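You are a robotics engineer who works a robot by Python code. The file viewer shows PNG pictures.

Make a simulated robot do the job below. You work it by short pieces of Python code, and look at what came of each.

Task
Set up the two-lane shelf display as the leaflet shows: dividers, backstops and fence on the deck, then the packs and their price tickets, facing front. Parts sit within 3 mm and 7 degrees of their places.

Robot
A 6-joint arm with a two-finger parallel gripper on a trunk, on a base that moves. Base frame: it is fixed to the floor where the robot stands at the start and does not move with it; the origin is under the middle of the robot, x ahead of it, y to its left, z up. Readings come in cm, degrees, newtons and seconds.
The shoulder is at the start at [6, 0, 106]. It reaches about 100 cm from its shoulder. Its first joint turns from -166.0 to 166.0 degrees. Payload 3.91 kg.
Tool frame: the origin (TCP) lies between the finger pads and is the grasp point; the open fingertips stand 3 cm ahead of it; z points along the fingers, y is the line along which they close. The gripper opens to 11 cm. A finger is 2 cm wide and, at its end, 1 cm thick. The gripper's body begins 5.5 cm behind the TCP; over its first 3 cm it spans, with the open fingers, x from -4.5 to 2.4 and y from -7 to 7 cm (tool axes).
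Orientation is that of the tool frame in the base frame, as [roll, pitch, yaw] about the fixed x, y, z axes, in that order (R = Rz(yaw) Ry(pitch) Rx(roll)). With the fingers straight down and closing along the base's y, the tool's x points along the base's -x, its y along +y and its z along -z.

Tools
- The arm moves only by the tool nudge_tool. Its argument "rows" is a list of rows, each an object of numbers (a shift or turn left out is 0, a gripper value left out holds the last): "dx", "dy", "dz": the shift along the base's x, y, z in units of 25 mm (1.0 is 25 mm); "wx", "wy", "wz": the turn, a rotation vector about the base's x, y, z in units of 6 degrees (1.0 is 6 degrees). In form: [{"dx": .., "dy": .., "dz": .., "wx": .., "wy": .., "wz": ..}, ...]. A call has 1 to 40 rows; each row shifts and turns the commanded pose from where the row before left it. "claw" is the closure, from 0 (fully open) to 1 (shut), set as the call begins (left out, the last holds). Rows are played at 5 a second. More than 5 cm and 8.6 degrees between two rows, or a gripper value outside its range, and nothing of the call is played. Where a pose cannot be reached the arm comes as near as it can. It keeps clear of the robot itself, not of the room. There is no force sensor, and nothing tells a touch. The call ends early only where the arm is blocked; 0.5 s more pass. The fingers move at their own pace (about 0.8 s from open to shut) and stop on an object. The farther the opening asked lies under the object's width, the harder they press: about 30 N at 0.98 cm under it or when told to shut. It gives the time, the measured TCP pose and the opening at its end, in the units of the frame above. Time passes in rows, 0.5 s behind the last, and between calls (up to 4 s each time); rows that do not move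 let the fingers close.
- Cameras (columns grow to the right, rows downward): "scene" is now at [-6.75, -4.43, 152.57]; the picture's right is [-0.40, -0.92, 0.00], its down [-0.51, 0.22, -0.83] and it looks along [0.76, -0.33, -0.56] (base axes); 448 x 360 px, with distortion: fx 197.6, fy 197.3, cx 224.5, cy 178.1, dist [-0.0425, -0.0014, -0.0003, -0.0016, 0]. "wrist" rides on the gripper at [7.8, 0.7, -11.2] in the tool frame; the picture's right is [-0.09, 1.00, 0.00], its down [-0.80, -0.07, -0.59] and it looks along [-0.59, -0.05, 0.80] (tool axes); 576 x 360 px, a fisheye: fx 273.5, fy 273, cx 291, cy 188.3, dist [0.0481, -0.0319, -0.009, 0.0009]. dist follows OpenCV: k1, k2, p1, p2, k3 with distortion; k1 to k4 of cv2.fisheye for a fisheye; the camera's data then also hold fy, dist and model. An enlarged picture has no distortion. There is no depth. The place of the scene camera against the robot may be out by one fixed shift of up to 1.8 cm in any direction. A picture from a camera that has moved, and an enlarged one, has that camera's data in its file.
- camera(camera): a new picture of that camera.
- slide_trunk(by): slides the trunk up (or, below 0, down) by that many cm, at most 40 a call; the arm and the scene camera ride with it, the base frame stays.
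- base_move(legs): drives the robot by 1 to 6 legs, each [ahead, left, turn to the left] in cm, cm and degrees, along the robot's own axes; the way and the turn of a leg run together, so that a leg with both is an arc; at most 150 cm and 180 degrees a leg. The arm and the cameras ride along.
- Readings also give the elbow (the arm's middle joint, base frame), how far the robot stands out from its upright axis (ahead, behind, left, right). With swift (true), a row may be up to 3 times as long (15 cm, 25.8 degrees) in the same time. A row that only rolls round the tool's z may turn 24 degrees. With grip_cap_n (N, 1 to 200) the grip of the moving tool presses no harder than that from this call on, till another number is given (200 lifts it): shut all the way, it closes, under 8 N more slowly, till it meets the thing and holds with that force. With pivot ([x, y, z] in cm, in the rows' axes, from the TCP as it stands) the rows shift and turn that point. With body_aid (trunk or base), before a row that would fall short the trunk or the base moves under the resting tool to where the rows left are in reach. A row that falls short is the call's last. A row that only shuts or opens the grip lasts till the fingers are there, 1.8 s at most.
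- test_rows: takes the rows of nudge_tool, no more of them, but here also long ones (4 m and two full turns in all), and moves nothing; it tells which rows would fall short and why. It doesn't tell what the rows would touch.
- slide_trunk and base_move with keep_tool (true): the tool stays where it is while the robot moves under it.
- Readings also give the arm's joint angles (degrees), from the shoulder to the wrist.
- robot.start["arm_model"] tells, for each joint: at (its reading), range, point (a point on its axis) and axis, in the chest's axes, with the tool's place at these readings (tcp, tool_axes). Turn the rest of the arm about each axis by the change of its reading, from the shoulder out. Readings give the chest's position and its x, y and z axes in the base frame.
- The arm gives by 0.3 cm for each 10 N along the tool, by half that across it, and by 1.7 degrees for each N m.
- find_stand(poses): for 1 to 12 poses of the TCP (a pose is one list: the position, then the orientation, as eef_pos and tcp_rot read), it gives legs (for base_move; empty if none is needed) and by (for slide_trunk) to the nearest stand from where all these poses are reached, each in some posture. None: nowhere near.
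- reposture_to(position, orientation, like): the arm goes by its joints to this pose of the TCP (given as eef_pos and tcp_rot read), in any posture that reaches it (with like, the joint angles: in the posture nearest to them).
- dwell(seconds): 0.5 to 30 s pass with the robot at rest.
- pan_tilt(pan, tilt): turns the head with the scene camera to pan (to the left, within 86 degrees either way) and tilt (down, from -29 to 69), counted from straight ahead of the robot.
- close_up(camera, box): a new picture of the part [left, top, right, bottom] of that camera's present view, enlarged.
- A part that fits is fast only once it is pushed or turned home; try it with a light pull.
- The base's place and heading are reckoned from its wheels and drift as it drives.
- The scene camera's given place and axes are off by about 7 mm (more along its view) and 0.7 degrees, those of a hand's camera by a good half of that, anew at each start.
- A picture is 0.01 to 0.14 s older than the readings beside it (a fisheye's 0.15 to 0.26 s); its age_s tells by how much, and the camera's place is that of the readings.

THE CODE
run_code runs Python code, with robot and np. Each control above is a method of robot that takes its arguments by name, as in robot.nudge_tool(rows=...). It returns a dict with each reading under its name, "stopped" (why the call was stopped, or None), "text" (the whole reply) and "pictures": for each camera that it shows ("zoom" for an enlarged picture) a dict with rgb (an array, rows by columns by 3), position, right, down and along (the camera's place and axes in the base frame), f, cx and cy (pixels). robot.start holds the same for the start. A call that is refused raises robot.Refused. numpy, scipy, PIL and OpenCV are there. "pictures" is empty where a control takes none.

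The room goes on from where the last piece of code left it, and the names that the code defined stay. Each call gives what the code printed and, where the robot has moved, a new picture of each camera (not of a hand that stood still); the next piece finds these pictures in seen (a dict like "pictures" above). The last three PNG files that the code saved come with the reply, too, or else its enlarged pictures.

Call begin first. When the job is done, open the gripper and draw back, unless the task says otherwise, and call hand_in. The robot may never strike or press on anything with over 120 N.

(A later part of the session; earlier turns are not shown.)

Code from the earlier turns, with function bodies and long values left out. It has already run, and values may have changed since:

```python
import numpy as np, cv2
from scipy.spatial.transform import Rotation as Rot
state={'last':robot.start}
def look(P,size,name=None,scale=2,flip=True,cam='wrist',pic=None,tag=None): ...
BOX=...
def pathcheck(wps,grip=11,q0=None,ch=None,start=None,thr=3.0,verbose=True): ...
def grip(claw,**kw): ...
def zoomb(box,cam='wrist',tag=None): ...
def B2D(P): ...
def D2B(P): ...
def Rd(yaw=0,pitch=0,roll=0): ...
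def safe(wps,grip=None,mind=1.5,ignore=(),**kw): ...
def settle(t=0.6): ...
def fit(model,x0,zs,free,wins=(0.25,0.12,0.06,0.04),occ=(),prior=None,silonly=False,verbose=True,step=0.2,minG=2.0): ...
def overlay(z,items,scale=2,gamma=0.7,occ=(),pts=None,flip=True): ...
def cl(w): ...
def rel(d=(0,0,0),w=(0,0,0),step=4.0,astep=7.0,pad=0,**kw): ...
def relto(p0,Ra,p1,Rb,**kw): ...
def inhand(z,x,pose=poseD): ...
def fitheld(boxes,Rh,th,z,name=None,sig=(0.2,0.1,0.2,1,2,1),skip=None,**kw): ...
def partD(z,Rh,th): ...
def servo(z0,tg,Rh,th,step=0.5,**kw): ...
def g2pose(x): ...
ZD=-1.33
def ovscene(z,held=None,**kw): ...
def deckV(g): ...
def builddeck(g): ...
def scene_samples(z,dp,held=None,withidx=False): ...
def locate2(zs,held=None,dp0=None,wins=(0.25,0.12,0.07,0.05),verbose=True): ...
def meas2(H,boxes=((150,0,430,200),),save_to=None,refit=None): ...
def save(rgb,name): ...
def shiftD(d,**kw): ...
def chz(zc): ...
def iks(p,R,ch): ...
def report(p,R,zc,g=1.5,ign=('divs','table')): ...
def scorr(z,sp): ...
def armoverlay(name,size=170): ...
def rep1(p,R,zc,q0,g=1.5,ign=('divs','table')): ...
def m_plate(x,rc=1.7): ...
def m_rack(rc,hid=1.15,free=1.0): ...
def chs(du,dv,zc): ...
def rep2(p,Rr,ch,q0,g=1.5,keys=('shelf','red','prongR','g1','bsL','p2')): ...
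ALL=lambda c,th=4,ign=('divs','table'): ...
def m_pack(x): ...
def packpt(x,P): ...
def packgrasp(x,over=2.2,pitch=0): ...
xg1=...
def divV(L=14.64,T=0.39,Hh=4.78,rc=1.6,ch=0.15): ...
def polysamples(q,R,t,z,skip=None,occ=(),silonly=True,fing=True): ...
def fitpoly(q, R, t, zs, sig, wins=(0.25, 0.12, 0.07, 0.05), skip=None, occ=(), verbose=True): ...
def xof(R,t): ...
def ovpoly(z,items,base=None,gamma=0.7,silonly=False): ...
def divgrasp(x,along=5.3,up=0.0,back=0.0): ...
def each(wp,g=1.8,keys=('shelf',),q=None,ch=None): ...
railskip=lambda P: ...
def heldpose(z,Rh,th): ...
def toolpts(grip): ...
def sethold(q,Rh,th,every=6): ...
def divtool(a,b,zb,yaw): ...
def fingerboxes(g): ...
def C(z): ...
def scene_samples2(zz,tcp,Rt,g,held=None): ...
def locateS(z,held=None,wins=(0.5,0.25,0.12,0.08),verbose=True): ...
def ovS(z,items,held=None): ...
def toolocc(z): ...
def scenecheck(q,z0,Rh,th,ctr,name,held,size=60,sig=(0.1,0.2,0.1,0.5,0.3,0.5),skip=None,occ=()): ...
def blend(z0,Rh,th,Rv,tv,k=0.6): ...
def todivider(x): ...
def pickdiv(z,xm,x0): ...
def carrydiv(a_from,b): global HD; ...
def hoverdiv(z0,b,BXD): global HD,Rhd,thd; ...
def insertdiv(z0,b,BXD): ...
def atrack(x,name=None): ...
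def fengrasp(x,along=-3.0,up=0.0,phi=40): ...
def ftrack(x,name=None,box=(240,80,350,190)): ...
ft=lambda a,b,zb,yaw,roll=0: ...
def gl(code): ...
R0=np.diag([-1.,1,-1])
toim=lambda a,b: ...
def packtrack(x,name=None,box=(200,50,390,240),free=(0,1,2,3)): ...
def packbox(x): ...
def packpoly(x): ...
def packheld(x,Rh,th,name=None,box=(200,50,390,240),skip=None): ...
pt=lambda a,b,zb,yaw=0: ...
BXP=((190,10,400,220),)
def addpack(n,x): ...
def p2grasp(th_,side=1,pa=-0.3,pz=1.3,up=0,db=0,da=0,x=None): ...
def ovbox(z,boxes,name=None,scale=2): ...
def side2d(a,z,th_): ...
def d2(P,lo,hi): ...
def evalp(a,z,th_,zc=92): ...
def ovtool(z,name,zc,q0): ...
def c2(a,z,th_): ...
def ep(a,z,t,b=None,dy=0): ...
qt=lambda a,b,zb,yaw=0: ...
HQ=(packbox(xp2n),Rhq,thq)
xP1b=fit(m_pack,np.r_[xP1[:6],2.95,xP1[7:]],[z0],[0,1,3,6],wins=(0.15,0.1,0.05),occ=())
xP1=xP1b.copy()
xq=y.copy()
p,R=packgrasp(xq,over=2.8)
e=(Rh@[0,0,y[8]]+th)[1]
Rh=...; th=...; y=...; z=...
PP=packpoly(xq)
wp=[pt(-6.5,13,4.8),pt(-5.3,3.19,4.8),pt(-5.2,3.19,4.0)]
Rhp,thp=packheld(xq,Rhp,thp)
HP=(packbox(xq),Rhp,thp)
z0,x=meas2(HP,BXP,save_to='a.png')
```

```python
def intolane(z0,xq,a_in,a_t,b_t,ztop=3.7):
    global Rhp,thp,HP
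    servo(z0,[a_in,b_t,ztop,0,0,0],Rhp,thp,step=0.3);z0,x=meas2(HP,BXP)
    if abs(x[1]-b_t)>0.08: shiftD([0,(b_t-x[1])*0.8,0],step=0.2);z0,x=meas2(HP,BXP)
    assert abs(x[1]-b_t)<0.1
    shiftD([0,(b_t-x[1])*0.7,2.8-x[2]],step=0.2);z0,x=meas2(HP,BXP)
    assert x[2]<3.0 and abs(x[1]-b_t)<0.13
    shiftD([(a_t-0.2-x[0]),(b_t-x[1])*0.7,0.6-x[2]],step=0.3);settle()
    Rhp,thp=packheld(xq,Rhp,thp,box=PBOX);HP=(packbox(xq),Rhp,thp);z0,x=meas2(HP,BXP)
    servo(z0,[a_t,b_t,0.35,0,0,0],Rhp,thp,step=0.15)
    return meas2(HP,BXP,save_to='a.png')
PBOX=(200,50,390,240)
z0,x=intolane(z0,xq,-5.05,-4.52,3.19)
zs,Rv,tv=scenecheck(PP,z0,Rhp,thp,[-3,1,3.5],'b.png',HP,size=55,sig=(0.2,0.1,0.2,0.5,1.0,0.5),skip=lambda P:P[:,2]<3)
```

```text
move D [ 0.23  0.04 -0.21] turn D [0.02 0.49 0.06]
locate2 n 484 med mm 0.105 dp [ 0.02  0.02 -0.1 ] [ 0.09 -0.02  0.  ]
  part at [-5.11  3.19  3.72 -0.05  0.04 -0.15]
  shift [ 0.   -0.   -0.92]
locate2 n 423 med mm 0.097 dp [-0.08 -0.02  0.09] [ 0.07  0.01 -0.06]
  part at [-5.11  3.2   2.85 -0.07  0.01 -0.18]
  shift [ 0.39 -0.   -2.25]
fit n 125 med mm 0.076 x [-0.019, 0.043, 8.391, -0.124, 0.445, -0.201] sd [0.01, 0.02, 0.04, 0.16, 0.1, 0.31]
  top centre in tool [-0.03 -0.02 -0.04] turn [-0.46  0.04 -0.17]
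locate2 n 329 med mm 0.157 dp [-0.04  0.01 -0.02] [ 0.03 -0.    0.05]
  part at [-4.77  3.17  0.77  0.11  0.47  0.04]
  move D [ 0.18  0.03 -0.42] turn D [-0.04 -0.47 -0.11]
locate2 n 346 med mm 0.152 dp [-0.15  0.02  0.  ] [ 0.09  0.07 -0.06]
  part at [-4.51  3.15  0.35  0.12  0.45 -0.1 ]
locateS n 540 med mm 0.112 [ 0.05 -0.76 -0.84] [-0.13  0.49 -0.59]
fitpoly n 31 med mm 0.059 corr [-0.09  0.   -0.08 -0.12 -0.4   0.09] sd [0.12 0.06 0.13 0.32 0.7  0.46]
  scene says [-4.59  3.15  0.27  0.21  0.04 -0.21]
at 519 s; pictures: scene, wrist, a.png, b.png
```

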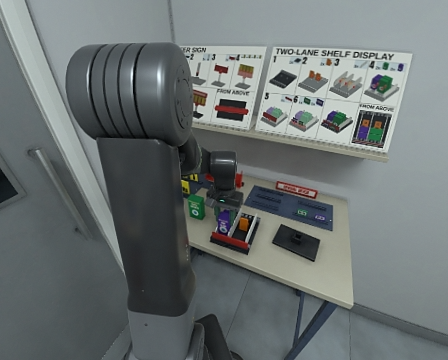

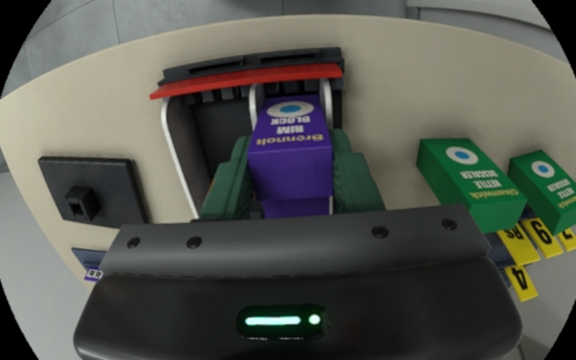

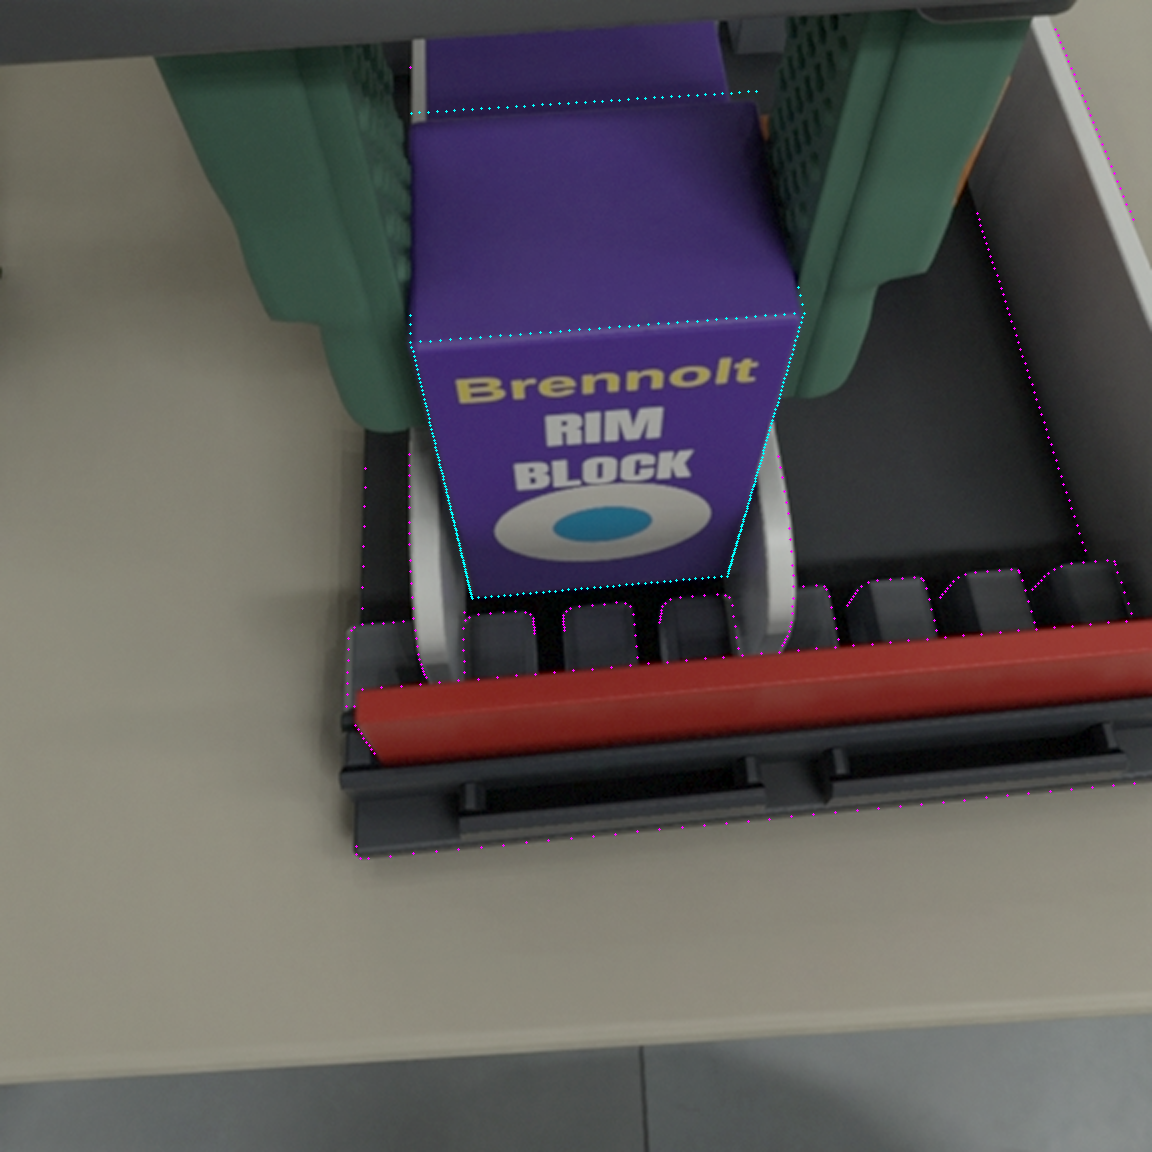

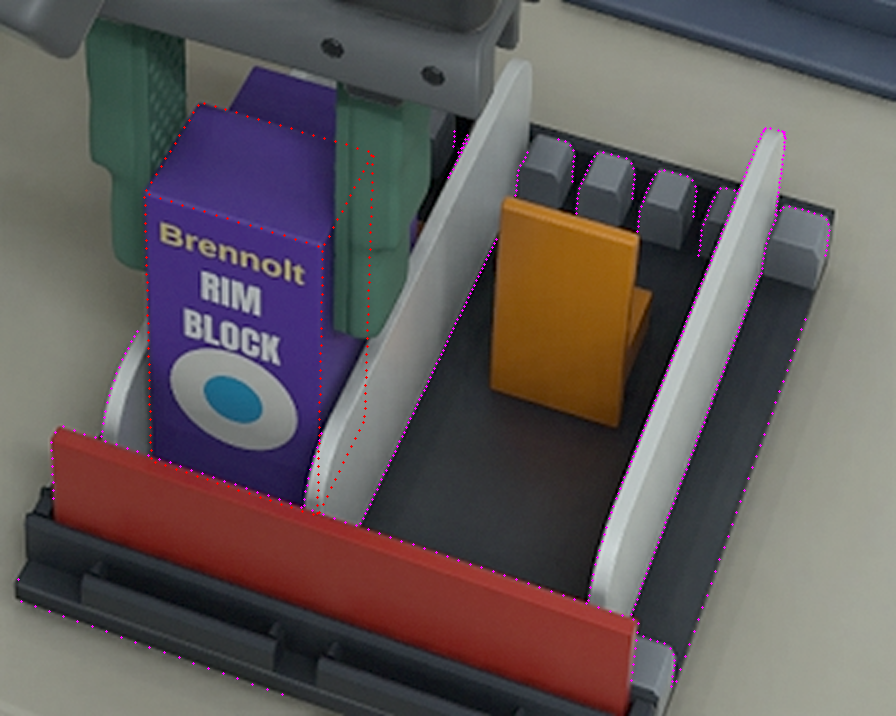

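```python
Rhp,thp=blend(z0,Rhp,thp,Rv,tv,0.8);HP=(packbox(xq),Rhp,thp);x=partD(z0,Rhp,thp);print(x)
shiftD([(-4.52-x[0]),(3.19-x[1])*0.7,-0.5-x[2]],step=0.15);z0,x=meas2(HP,BXP);assert x[2]<-0.3
shiftD([(-4.52-x[0])*0.6,(3.19-x[1])*0.6,-1.15-x[2]],step=0.15);z0,x=meas2(HP,BXP)
shiftD([(-4.52-x[0])*0.5,(3.19-x[1])*0.5,-1.45-x[2]],step=0.1);z0,x=meas2(HP,BXP,save_to='a.png')
```

```text
[-4.58  3.15  0.29  0.19  0.12 -0.19]
  shift [ 0.06  0.03 -0.79]
locate2 n 307 med mm 0.087 dp [-0.11 -0.04  0.02] [ 0.    0.06 -0.05]
  part at [-4.57  3.19 -0.56  0.21  0.21 -0.15]
  shift [ 0.03  0.   -0.59]
locate2 n 306 med mm 0.084 dp [ 0.01  0.12 -0.07] [ 0.02  0.1  -0.03]
  part at [-4.51  3.18 -1.22  0.2   0.23 -0.23]
  shift [-0.01  0.   -0.23]
locate2 n 301 med mm 0.079 dp [ 0.01 -0.1  -0.07] [0.02 0.1  0.04]
  part at [-4.46  3.25 -1.31  0.16  0.16 -0.08]
at 524 s; pictures: scene, wrist, a.png
```

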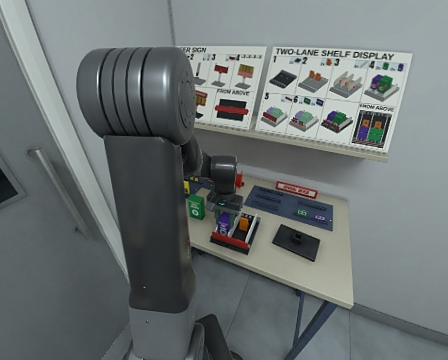

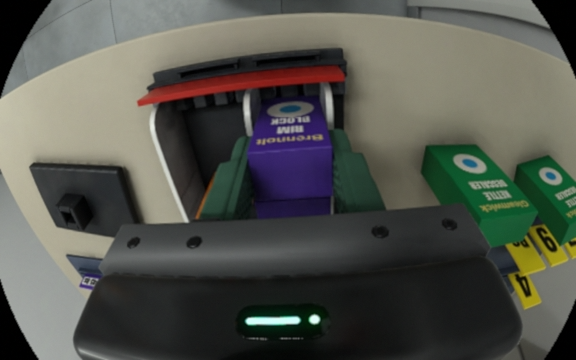

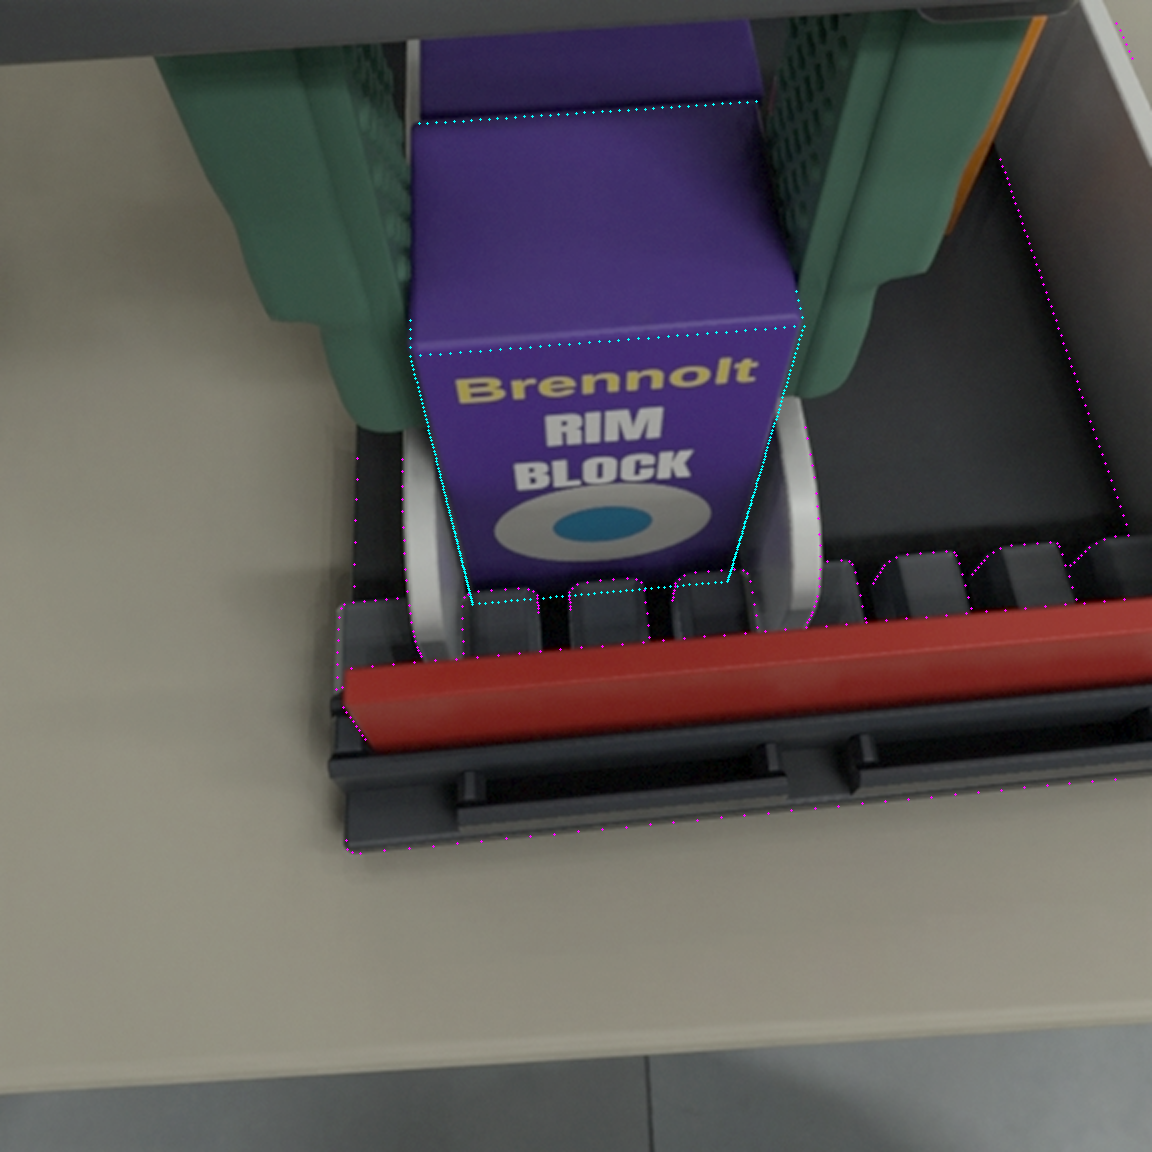

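```python
shiftD([-0.08,-0.06,0.2],step=0.1);z0,x=meas2(HP,BXP)
shiftD([(-4.54-x[0])*0.5,(3.19-x[1])*0.5,-1.38-x[2]],step=0.1);z0,x=meas2(HP,BXP)
r=grip(cl(5.4));sethold(None,None,None)
shiftD([0,0,5.5],step=1.0);shiftD([1.5,0,1],step=1.0);settle()
xP2=np.r_[x[0],x[1],ZD+0.05,0,0,0,xq[6:]];addpack('P2',xP2)
z=zoomb([190,0,400,210]);locate2(z)
xP2=fit(m_pack,xP2,[z],[0,1,3],wins=(0.1,0.07,0.05));addpack('P2',xP2)
save(overlay(z,[(m_pack,xP2),(m_pack,xP1)]),'a.png')
```

```text
shift [-0.08 -0.06  0.2 ]
locate2 n 263 med mm 0.08 dp [0.01 0.02 0.01] [0.05 0.1  0.03]
  part at [-4.61  3.2  -1.22  0.18  0.12 -0.19]
  shift [ 0.04 -0.   -0.16]
locate2 n 299 med mm 0.087 dp [-0.07  0.07 -0.08] [0.04 0.11 0.01]
  part at [-4.52  3.18 -1.3   0.18  0.12 -0.04]
  shift [0.  0.  5.5]
  shift [1.5 0.  1. ]
locate2 n 755 med mm 0.193 dp [-0.02 -0.04 -0.05] [0.03 0.03 0.02]
fit n 154 med mm 0.164 x [-4.442, 3.163, -1.28, 0.139, 0.0, 0.0, 2.96, 4.02, 8.43] sd [0.01, 0.01, 0.39]
at 531 s; pictures: scene, wrist, a.png
```

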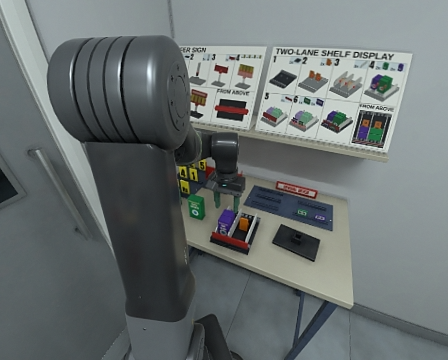

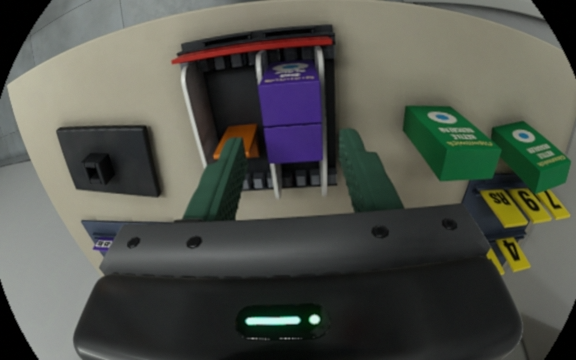

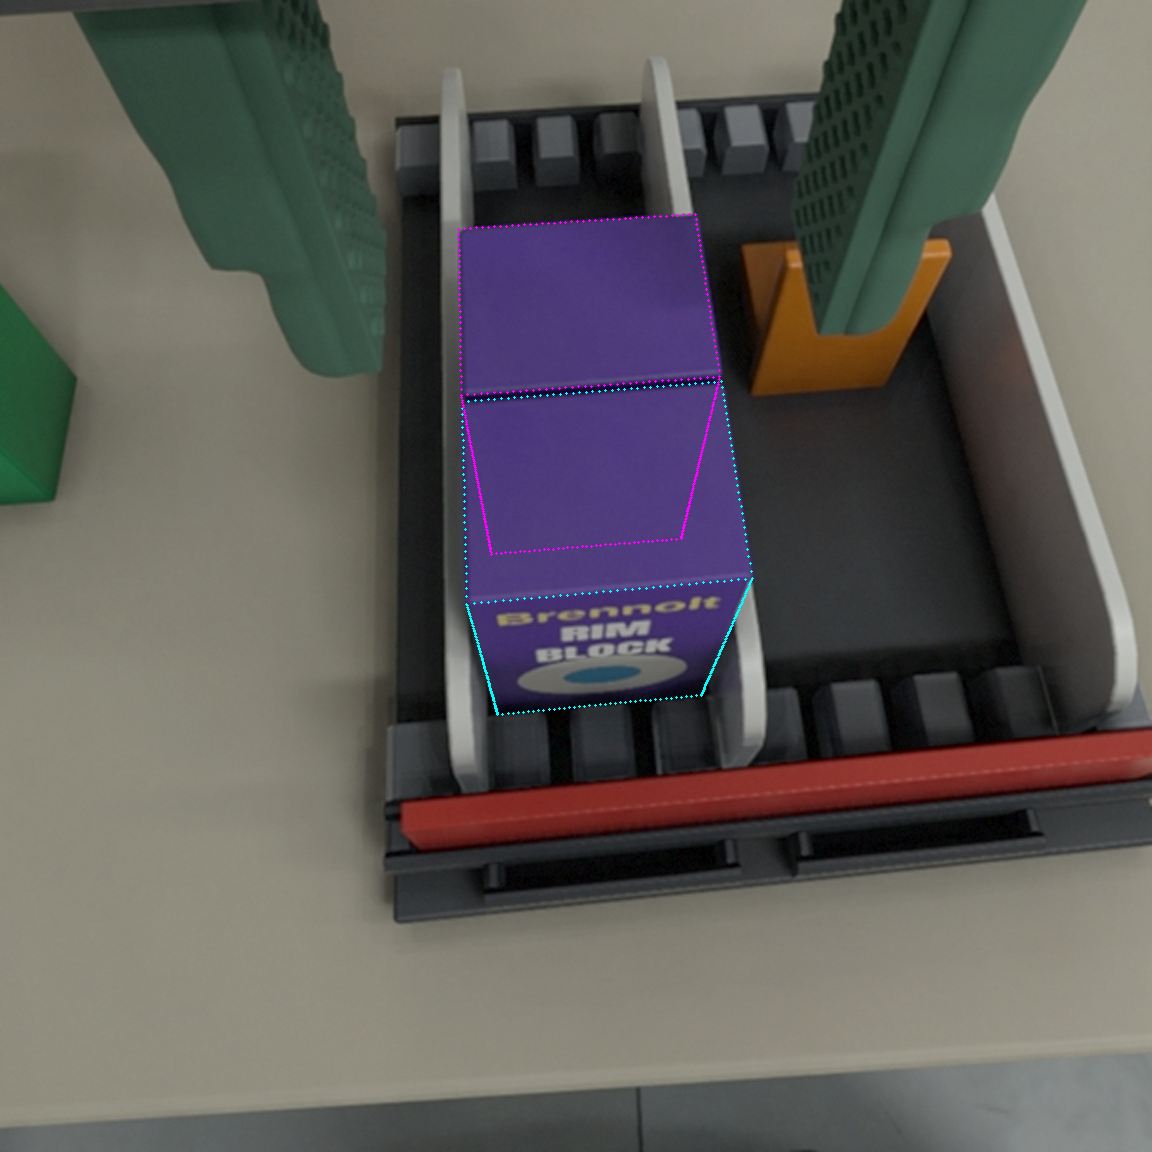

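```python
xg=xg1.copy();xg[2]=-2.05;xg[6]=2.96
r=grip(cl(7.4))
p,R=packgrasp(xg,over=-2.0)
r=safe([(D2B([-1,10,15]),R),(p,R)],mind=1.5);settle()
z=zoomb([180,30,410,260]);z['dp']=np.zeros(6)
y=fit(m_pack,xg,[z],[0,1,2,3,6,8],wins=(0.4,0.25,0.12,0.06),prior=[(2,-2.03,0.1),(6,2.96,0.05),(8,9.93,0.05)])
save(overlay(z,[(m_pack,y)]),'a.png')
```

```text
q end [15.48 30.28  0.   81.35 -0.03 68.38 31.3 ] {'g1': (2.0, 'T[-1.0, -3.7, 3.0]')}
t 533.1 pos [67.49, -17.21, 104.95] rot [179.6, 0.2, 133.6] grip 7.34 J [22.6, 23.4, 0.0, 87.5, 0.2, 68.8, 23.9] stopped None
t 534.6 pos [74.4, -13.4, 102.79] rot [179.8, -0.4, 132.9] grip 7.34 J [15.5, 30.1, 0.0, 81.3, 0.3, 68.6, 31.5] stopped None
fit n 210 med mm 0.082 x [0.901, 17.664, -2.4, -0.064, 0.0, 0.0, 2.982, 5.63, 10.043] sd [0.01, 0.0, 0.05, 0.17, 0.01, 0.04]
at 535 s; pictures: scene, wrist, a.png
```

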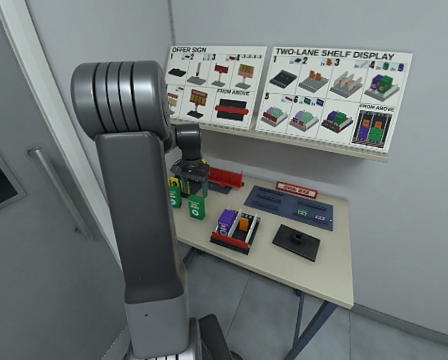

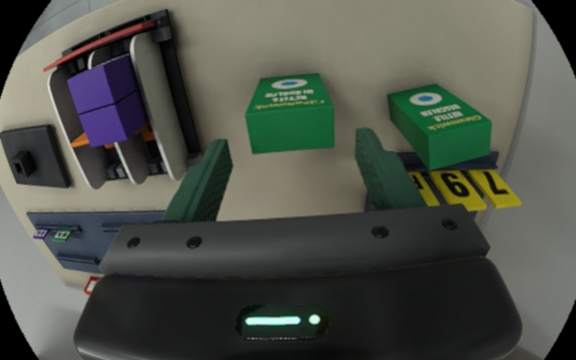

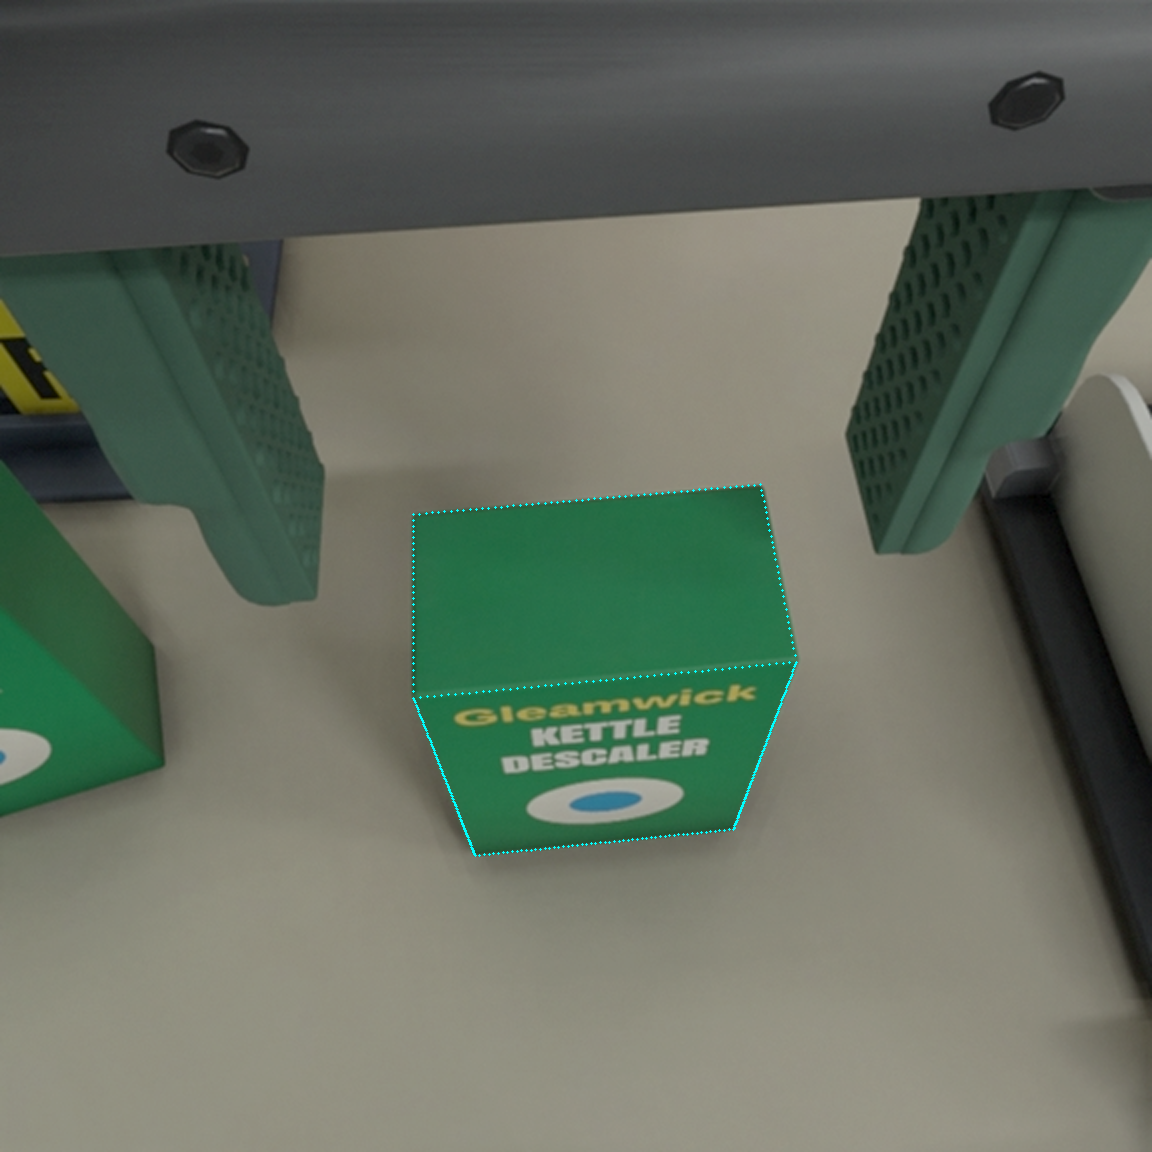

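```python
zg_a=z;xg=y.copy();BOX.pop('g1')
p,R=D2B([xg[0],xg[1],9.62]),Rd(xg[3])
relto(C(z)['tcp'],C(z)['R'],p,R,step=1.0);settle()
z=zoomb([190,40,400,250]);z['dp']=np.zeros(6);print(B2D(C(z)['tcp']))
y=fit(m_pack,xg,[z],[0,1,2,3,6,8],wins=(0.3,0.2,0.1,0.05),prior=[(2,-2.03,0.3),(6,2.96,0.05),(8,9.93,0.2)])
y2=fit(m_pack,np.r_[xg[:2],-2.05,xg[3:]],[z],[0,1,3,6,7,8],wins=(0.4,0.2,0.1,0.05))
Rh,th=inhand(z,y);print(Rh@[0,0,y[8]]+th,th)
save(overlay(z,[(m_pack,y)]),'a.png')
zs=look(D2B([1,17.6,5]),40,'b.png',cam='scene')
```

```text
move D [-0.04 -0.03 -3.38] turn D [-0.29 -0.23  0.48]
[ 1.1  17.68  9.59]
fit n 166 med mm 0.04 x [1.395, 17.654, -2.38, -0.064, 0.0, 0.0, 3.598, 5.63, 9.12] sd [0.01, 0.0, 0.05, 0.18, 0.02, 0.04]
fit n 207 med mm 0.063 x [0.974, 17.664, -2.05, 0.04, 0.0, 0.0, 2.926, 5.557, 9.902] sd [0.01, 0.0, 0.2, 0.02, 0.01, 0.03]
[-0.3  -0.01  2.85] [-0.33  0.05 11.97]
at 537 s; pictures: scene, wrist, a.png, b.png
```

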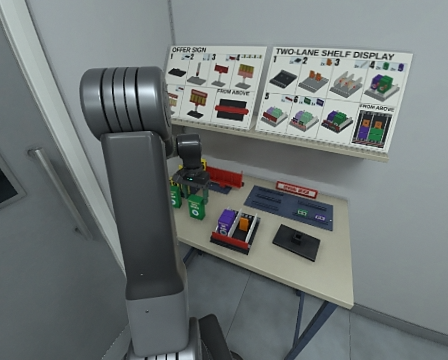

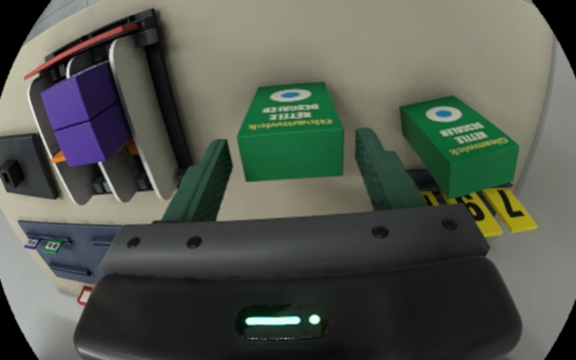

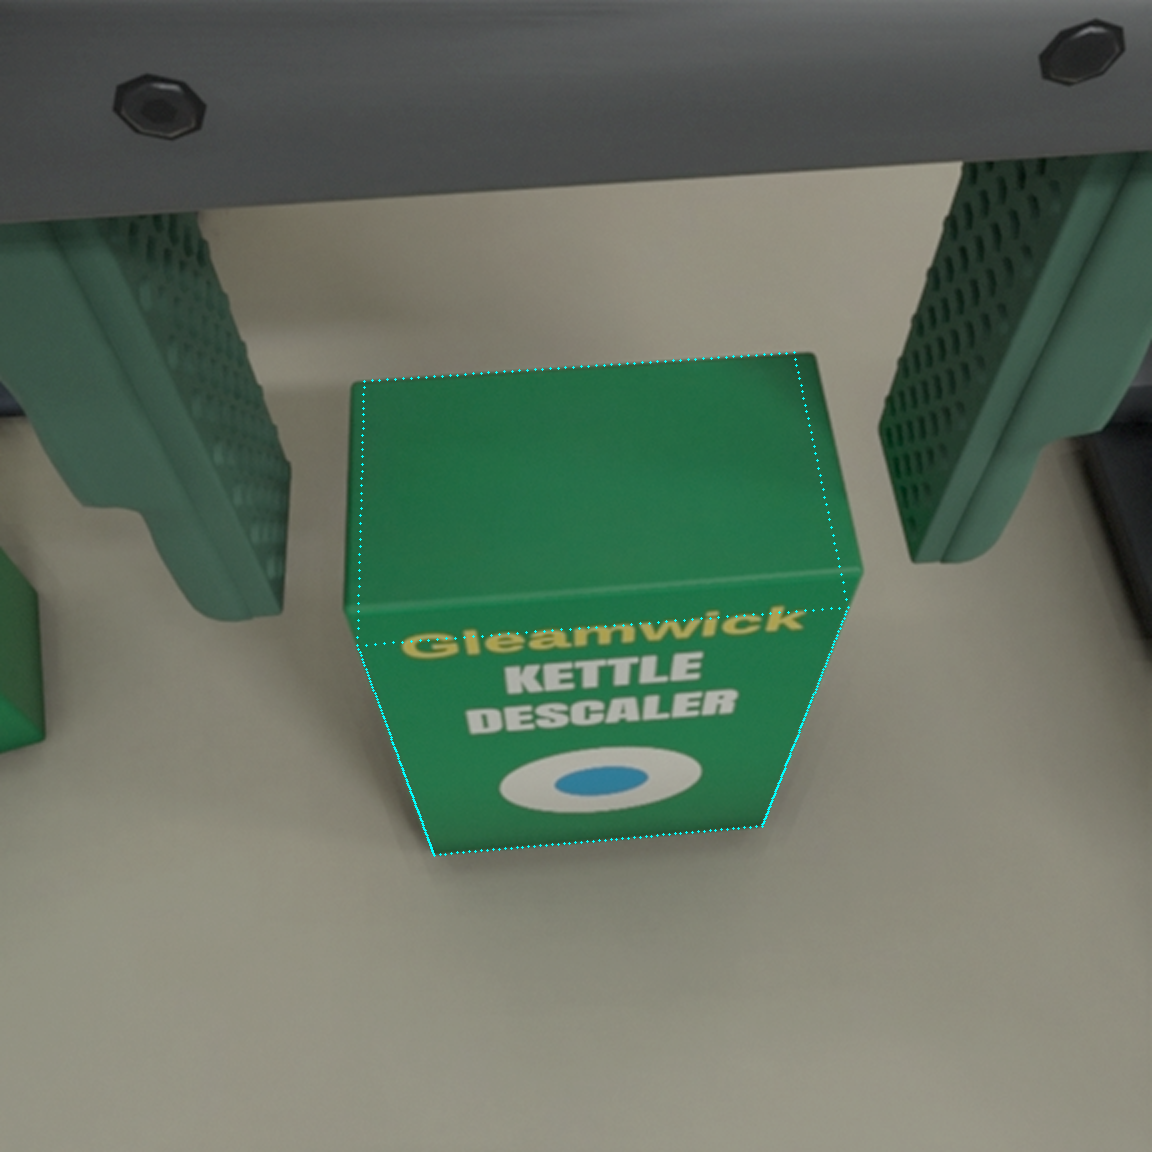

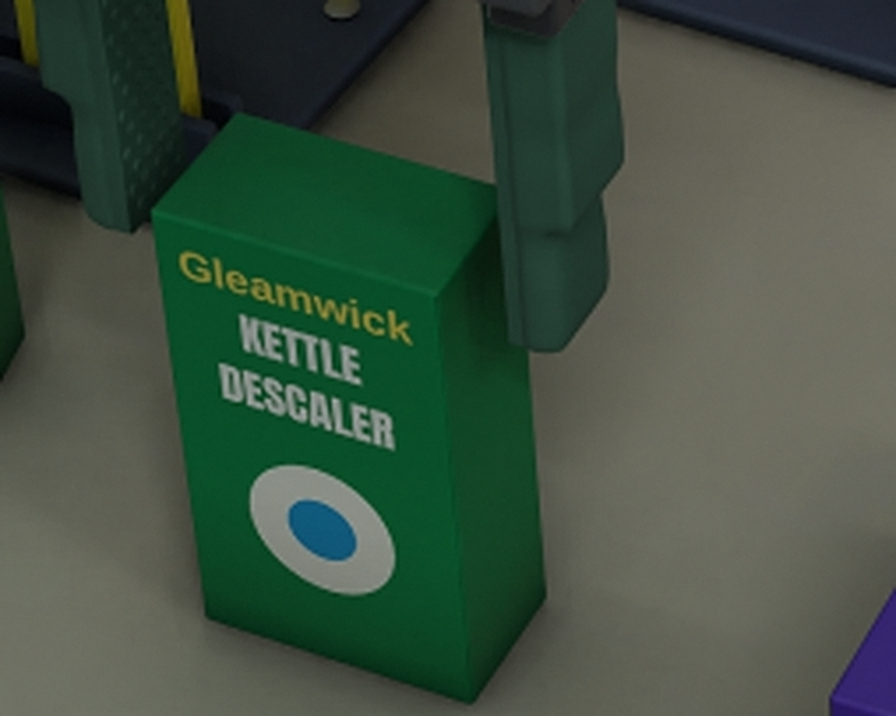

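```python
xg=fit(m_pack,[1.0,17.66,-2.2,0,0,0,2.96,5.6,9.96],[z],[0,1,2,3],wins=(0.12,0.08,0.05))
Rh,th=inhand(z,xg);print(Rh@[0,0,xg[8]]+th,th)
PBOX=(190,40,400,250)
r=grip(cl(6.1));r=grip(1.0,grip_cap_n=20);settle();print(state['last']['grip_width'])
shiftD([0,0,1.0],step=0.3);settle()
def packheld(x,Rh,th,name=None,box=(200,50,390,240),skip=None,wins=(0.12,0.08,0.05)):
    z=zoomb(box);z['dp']=np.zeros(6)
    Rh,th=fitheld(packbox(x),Rh,th,z,name=name,sig=(0.2,0.1,0.2,0.5,2,0.5),wins=wins,skip=skip)
    print('  top centre in tool',Rh@[0,0,x[8]]+th,'turn',Rot.from_matrix(Rh@R0).as_rotvec(degrees=True));return Rh,th
Rhp,thp=packheld(xg,Rh,th,'a.png',box=PBOX,wins=(0.2,0.12,0.06))
settle(2.0);Rhp,thp=packheld(xg,Rhp,thp,'b.png',box=PBOX)
```

```text
fit n 207 med mm 0.066 x [1.036, 17.659, -2.219, 0.091, 0.0, 0.0, 2.96, 5.6, 9.96] sd [0.01, 0.0, 0.02, 0.19]
[ 0.06 -0.01  1.85] [ 0.03  0.05 11.81]
5.59
  shift [0. 0. 1.]
fit n 187 med mm 0.055 x [0.029, 0.029, 11.855, 0.093, 0.36, -0.091] sd [0.01, 0.01, 0.02, 0.08, 0.08, 0.21]
  top centre in tool [-0.01 -0.01  1.9 ] turn [-0.23  0.2  -0.19]
fit n 186 med mm 0.062 x [0.028, 0.03, 11.854, -0.004, -0.011, -0.0] sd [0.01, 0.01, 0.02, 0.08, 0.08, 0.22]
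  top centre in tool [-0.   -0.01  1.89] turn [-0.24  0.19 -0.19]
at 544 s; pictures: scene, wrist, a.png, b.png
```

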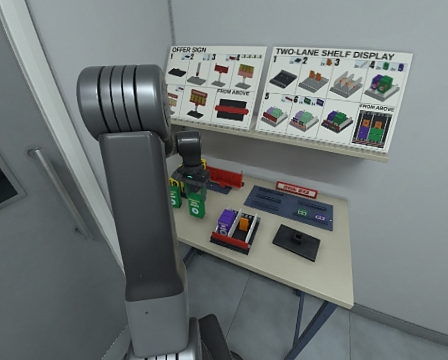

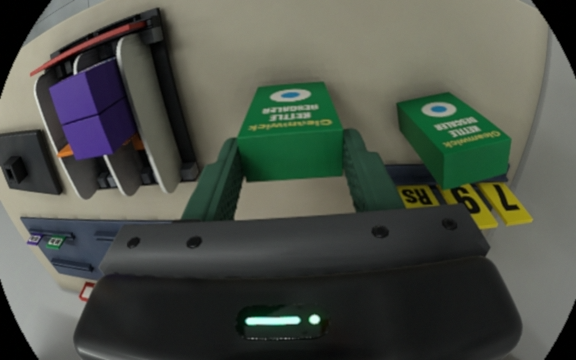

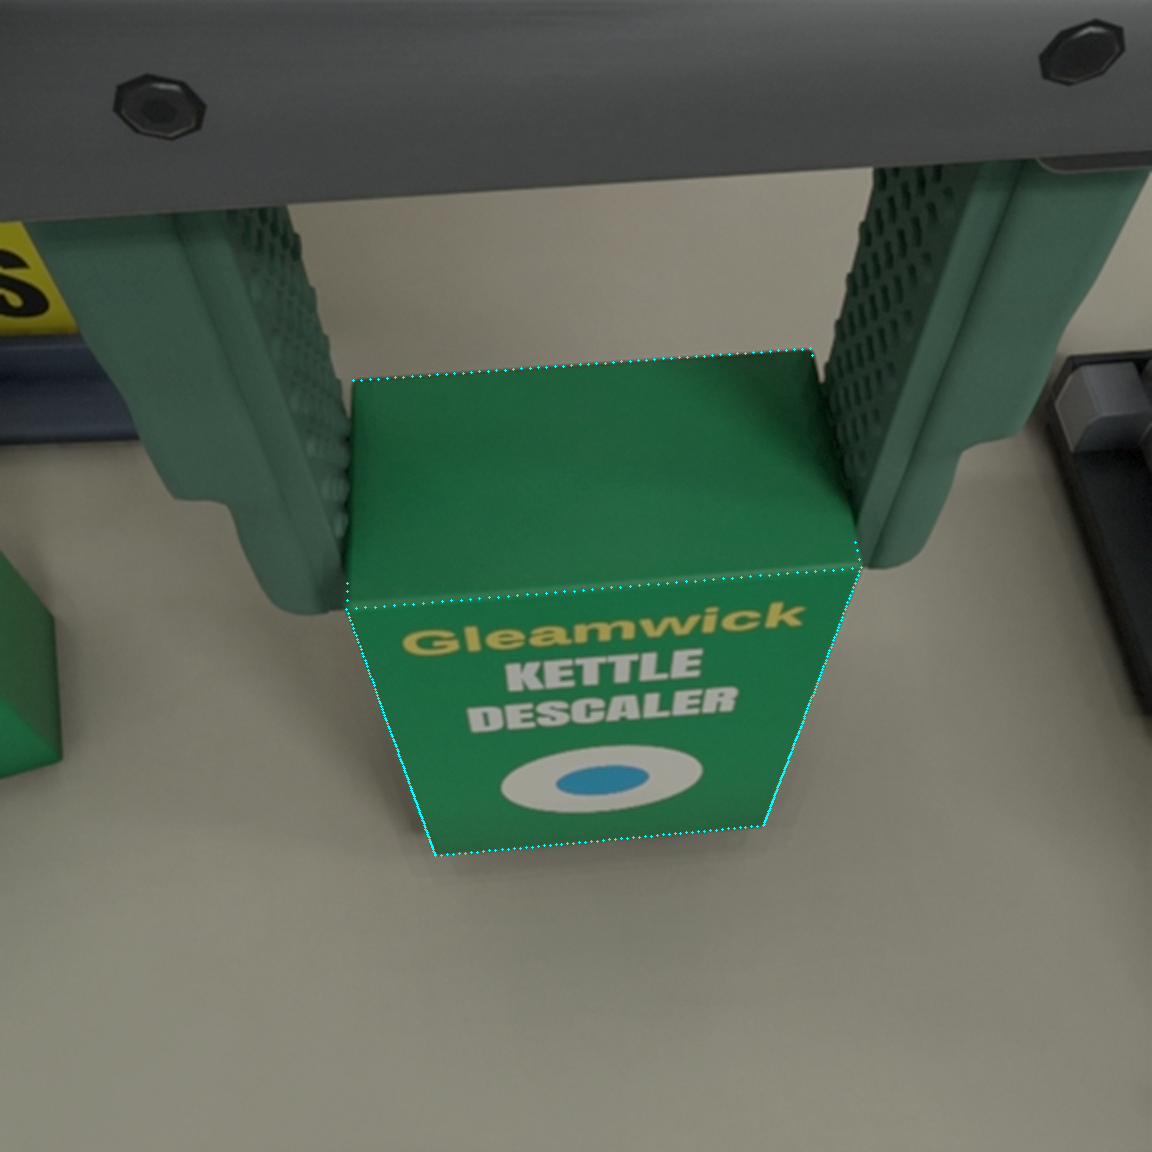

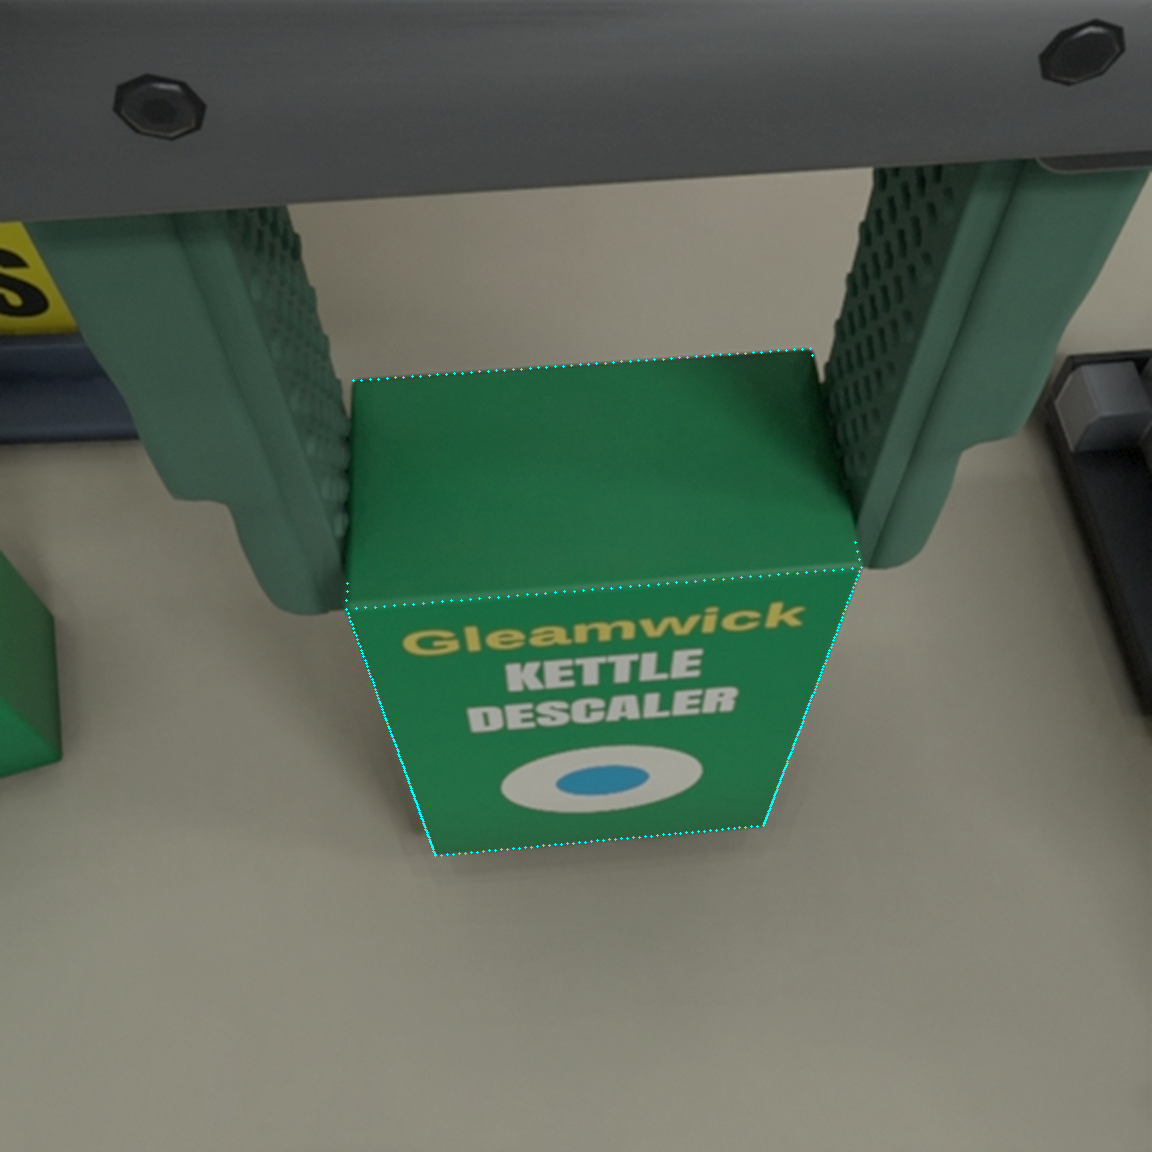

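```python
PG=packpoly(xg);sethold(PG,Rhp,thp,every=3);HP=(packbox(xg),Rhp,thp)
wp=[pt(0,16,8.4),pt(-2.6,-2.6,8.4),pt(-2.6,-2.45,4.1)]
r=safe(wp,mind=0.4,step=1.8)
Rhp,thp=packheld(xg,Rhp,thp,box=PBOX);HP=(packbox(xg),Rhp,thp)
BXP=((180,0,410,230),)
z0,x=meas2(HP,BXP,save_to='b.png')
```

```text
q end [38.05 19.03  0.   91.55 -0.28 69.24  8.82] {'bsR': (1.2, 'T[-1.5, -1.6, 11.9]'), 'bsL': (1.7, 'T[-1.4, 2.8, 11.2]'), 'dM': (0.6, 'T[-0.8, 2.8, 11.8]'), 'dR': (0.6, 'T[1.5, -2.7, 11.9]'), 'P1': (0.8, 'T[-1.4, 2.8, 11.2]'), 'P2': (0.7, 'T[0.7, 2.8, 11.8]')}
t 545.8 pos [72.6, -13.86, 110.28] rot [-179.9, 0.1, 133.5] grip 5.59 J [16.5, 24.3, 0.0, 77.1, -0.2, 78.7, 30.2] stopped None
t 548.9 pos [57.3, -24.65, 110.29] rot [-179.4, 0.2, 132.9] grip 5.59 J [37.9, 16.4, 0.0, 87.4, -0.6, 76.1, 9.4] stopped None
t 549.9 pos [57.5, -24.7, 106.04] rot [179.9, 0.3, 133.5] grip 5.59 J [38.1, 18.9, 0.0, 91.7, 0.0, 69.0, 8.5] stopped None
fit n 185 med mm 0.068 x [0.059, 0.032, 11.81, 0.087, 0.045, -0.0] sd [0.01, 0.01, 0.02, 0.1, 0.07, 0.21]
  top centre in tool [0.02 0.01 1.85] turn [-0.15  0.23 -0.19]
locate2 n 449 med mm 0.108 dp [-0.03  0.02 -0.03] [-0.02  0.05 -0.02]
  part at [-2.48 -2.35  4.23  0.11 -0.12  0.2 ]
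at 550 s; pictures: scene, wrist, b.png
```

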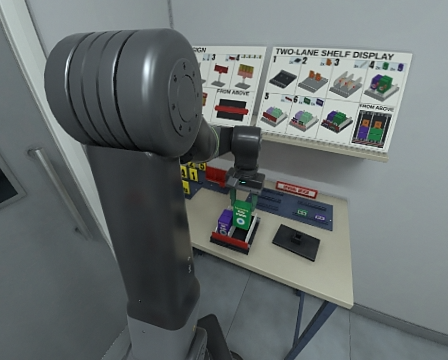

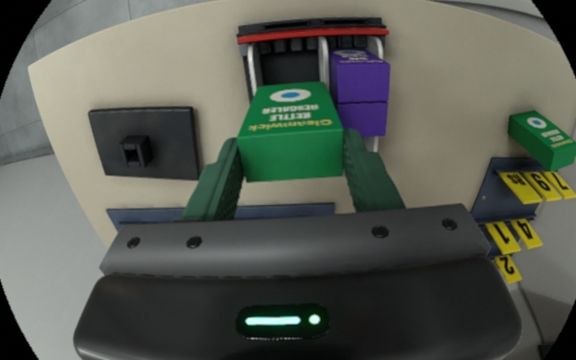

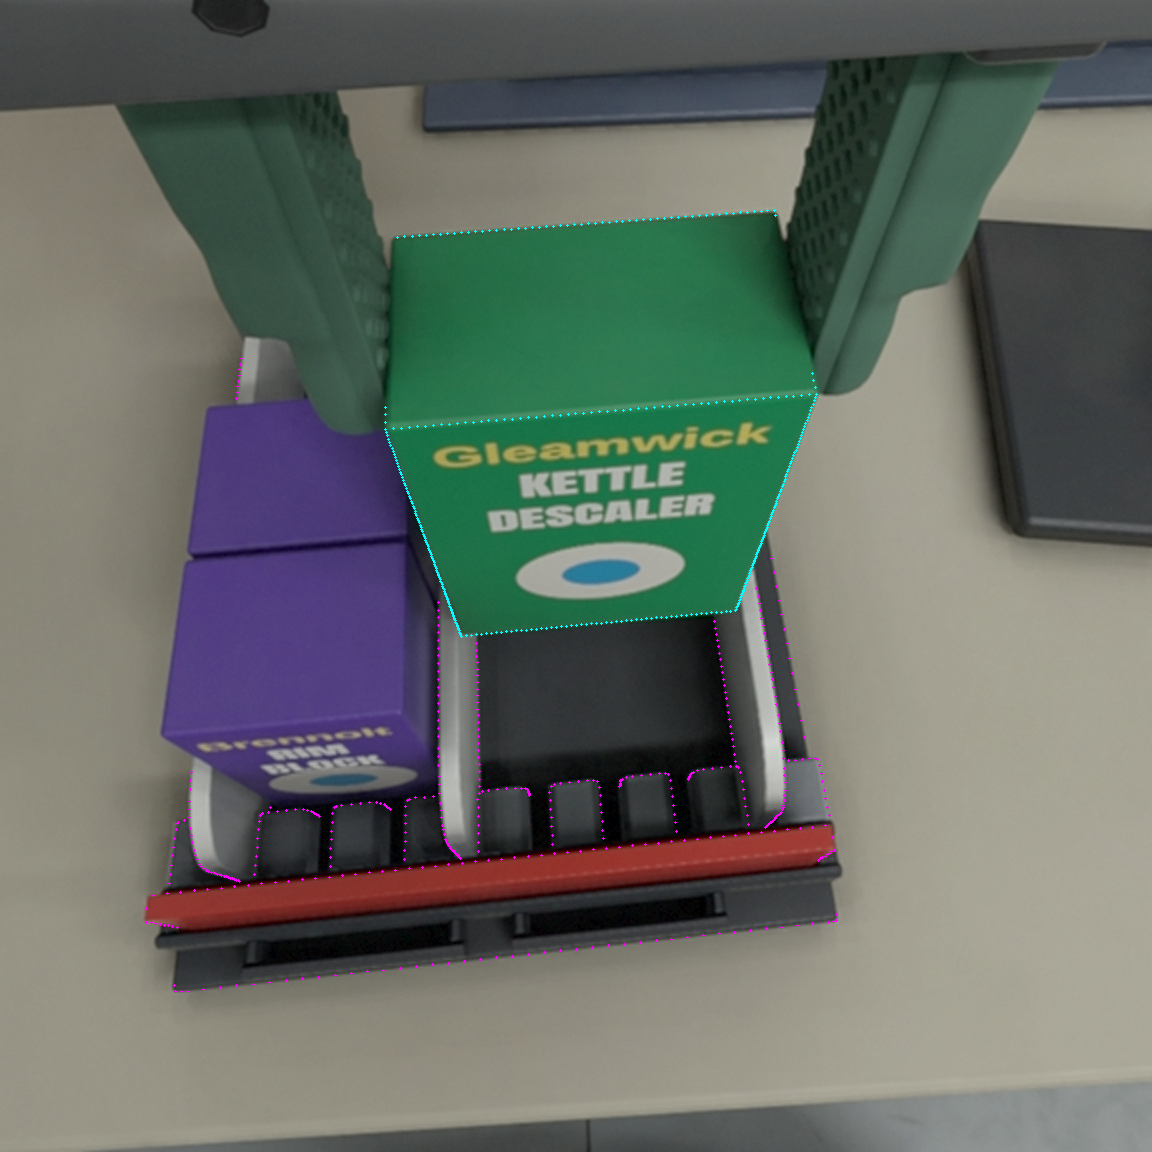

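```python
z0,x=intolane(z0,xg,-2.3,-1.75,-2.40)
servo(z0,[-1.5,-2.40,-0.8,0,0,0],Rhp,thp,step=0.25);z0,x=meas2(HP,BXP,save_to='a.png')
print('fingertip z',B2D(C(z0)['tcp'])[2]-3)
zs,Rv,tv=scenecheck(PG,z0,Rhp,thp,[-3,0,4.5],'b.png',HP,size=55,sig=(0.2,0.1,0.2,0.5,1.0,0.5),skip=lambda P:P[:,2]<3)
```

```text
move D [ 0.2  -0.01 -0.53] turn D [-0.2   0.12 -0.11]
locate2 n 455 med mm 0.106 dp [-0.01  0.1  -0.12] [-0.06  0.02 -0.08]
  part at [-2.27 -2.41  3.71  0.12 -0.12  0.22]
  shift [ 0.    0.   -0.91]
locate2 n 482 med mm 0.109 dp [-0.03  0.05 -0.04] [-0.05  0.06  0.08]
  part at [-2.27 -2.42  2.79  0.09 -0.18  0.23]
  shift [ 0.32  0.01 -2.19]
fit n 182 med mm 0.092 x [0.056, 0.015, 11.811, 0.084, -0.008, 0.015] sd [0.01, 0.02, 0.02, 0.11, 0.08, 0.24]
  top centre in tool [0.02 0.   1.85] turn [-0.07  0.23 -0.17]
locate2 n 545 med mm 0.106 dp [-0.1  -0.06  0.03] [-0.1   0.06 -0.06]
  part at [-1.93 -2.43  0.65  0.09 -0.13  0.15]
  move D [ 0.21  0.06 -0.3 ] turn D [-0.15  0.13 -0.09]
locate2 n 563 med mm 0.104 dp [-0.02  0.1   0.01] [-0.12  0.05 -0.03]
  part at [-1.76 -2.5   0.29  0.1   0.2  -0.44]
  move D [ 0.22  0.01 -1.09] turn D [ 0.44 -0.2  -0.1 ]
locate2 n 596 med mm 0.107 dp [-0.02  0.03  0.04] [-0.06  0.04 -0.13]
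  part at [-1.54 -2.39 -0.77 -0.4   0.03  0.17]
fingertip z 8.038683689159283
locateS n 378 med mm 0.11 [-0.13 -0.74 -0.78] [-0.12  0.39 -0.58]
fitpoly n 50 med mm 0.065 corr [-0.04  0.01  0.05  0.04 -0.1  -0.15] sd [0.12 0.03 0.11 0.25 0.73 0.32]
  scene says [-1.58 -2.38 -0.73 -0.55 -0.07  0.2 ]
at 560 s; pictures: scene, wrist, a.png, b.png
```

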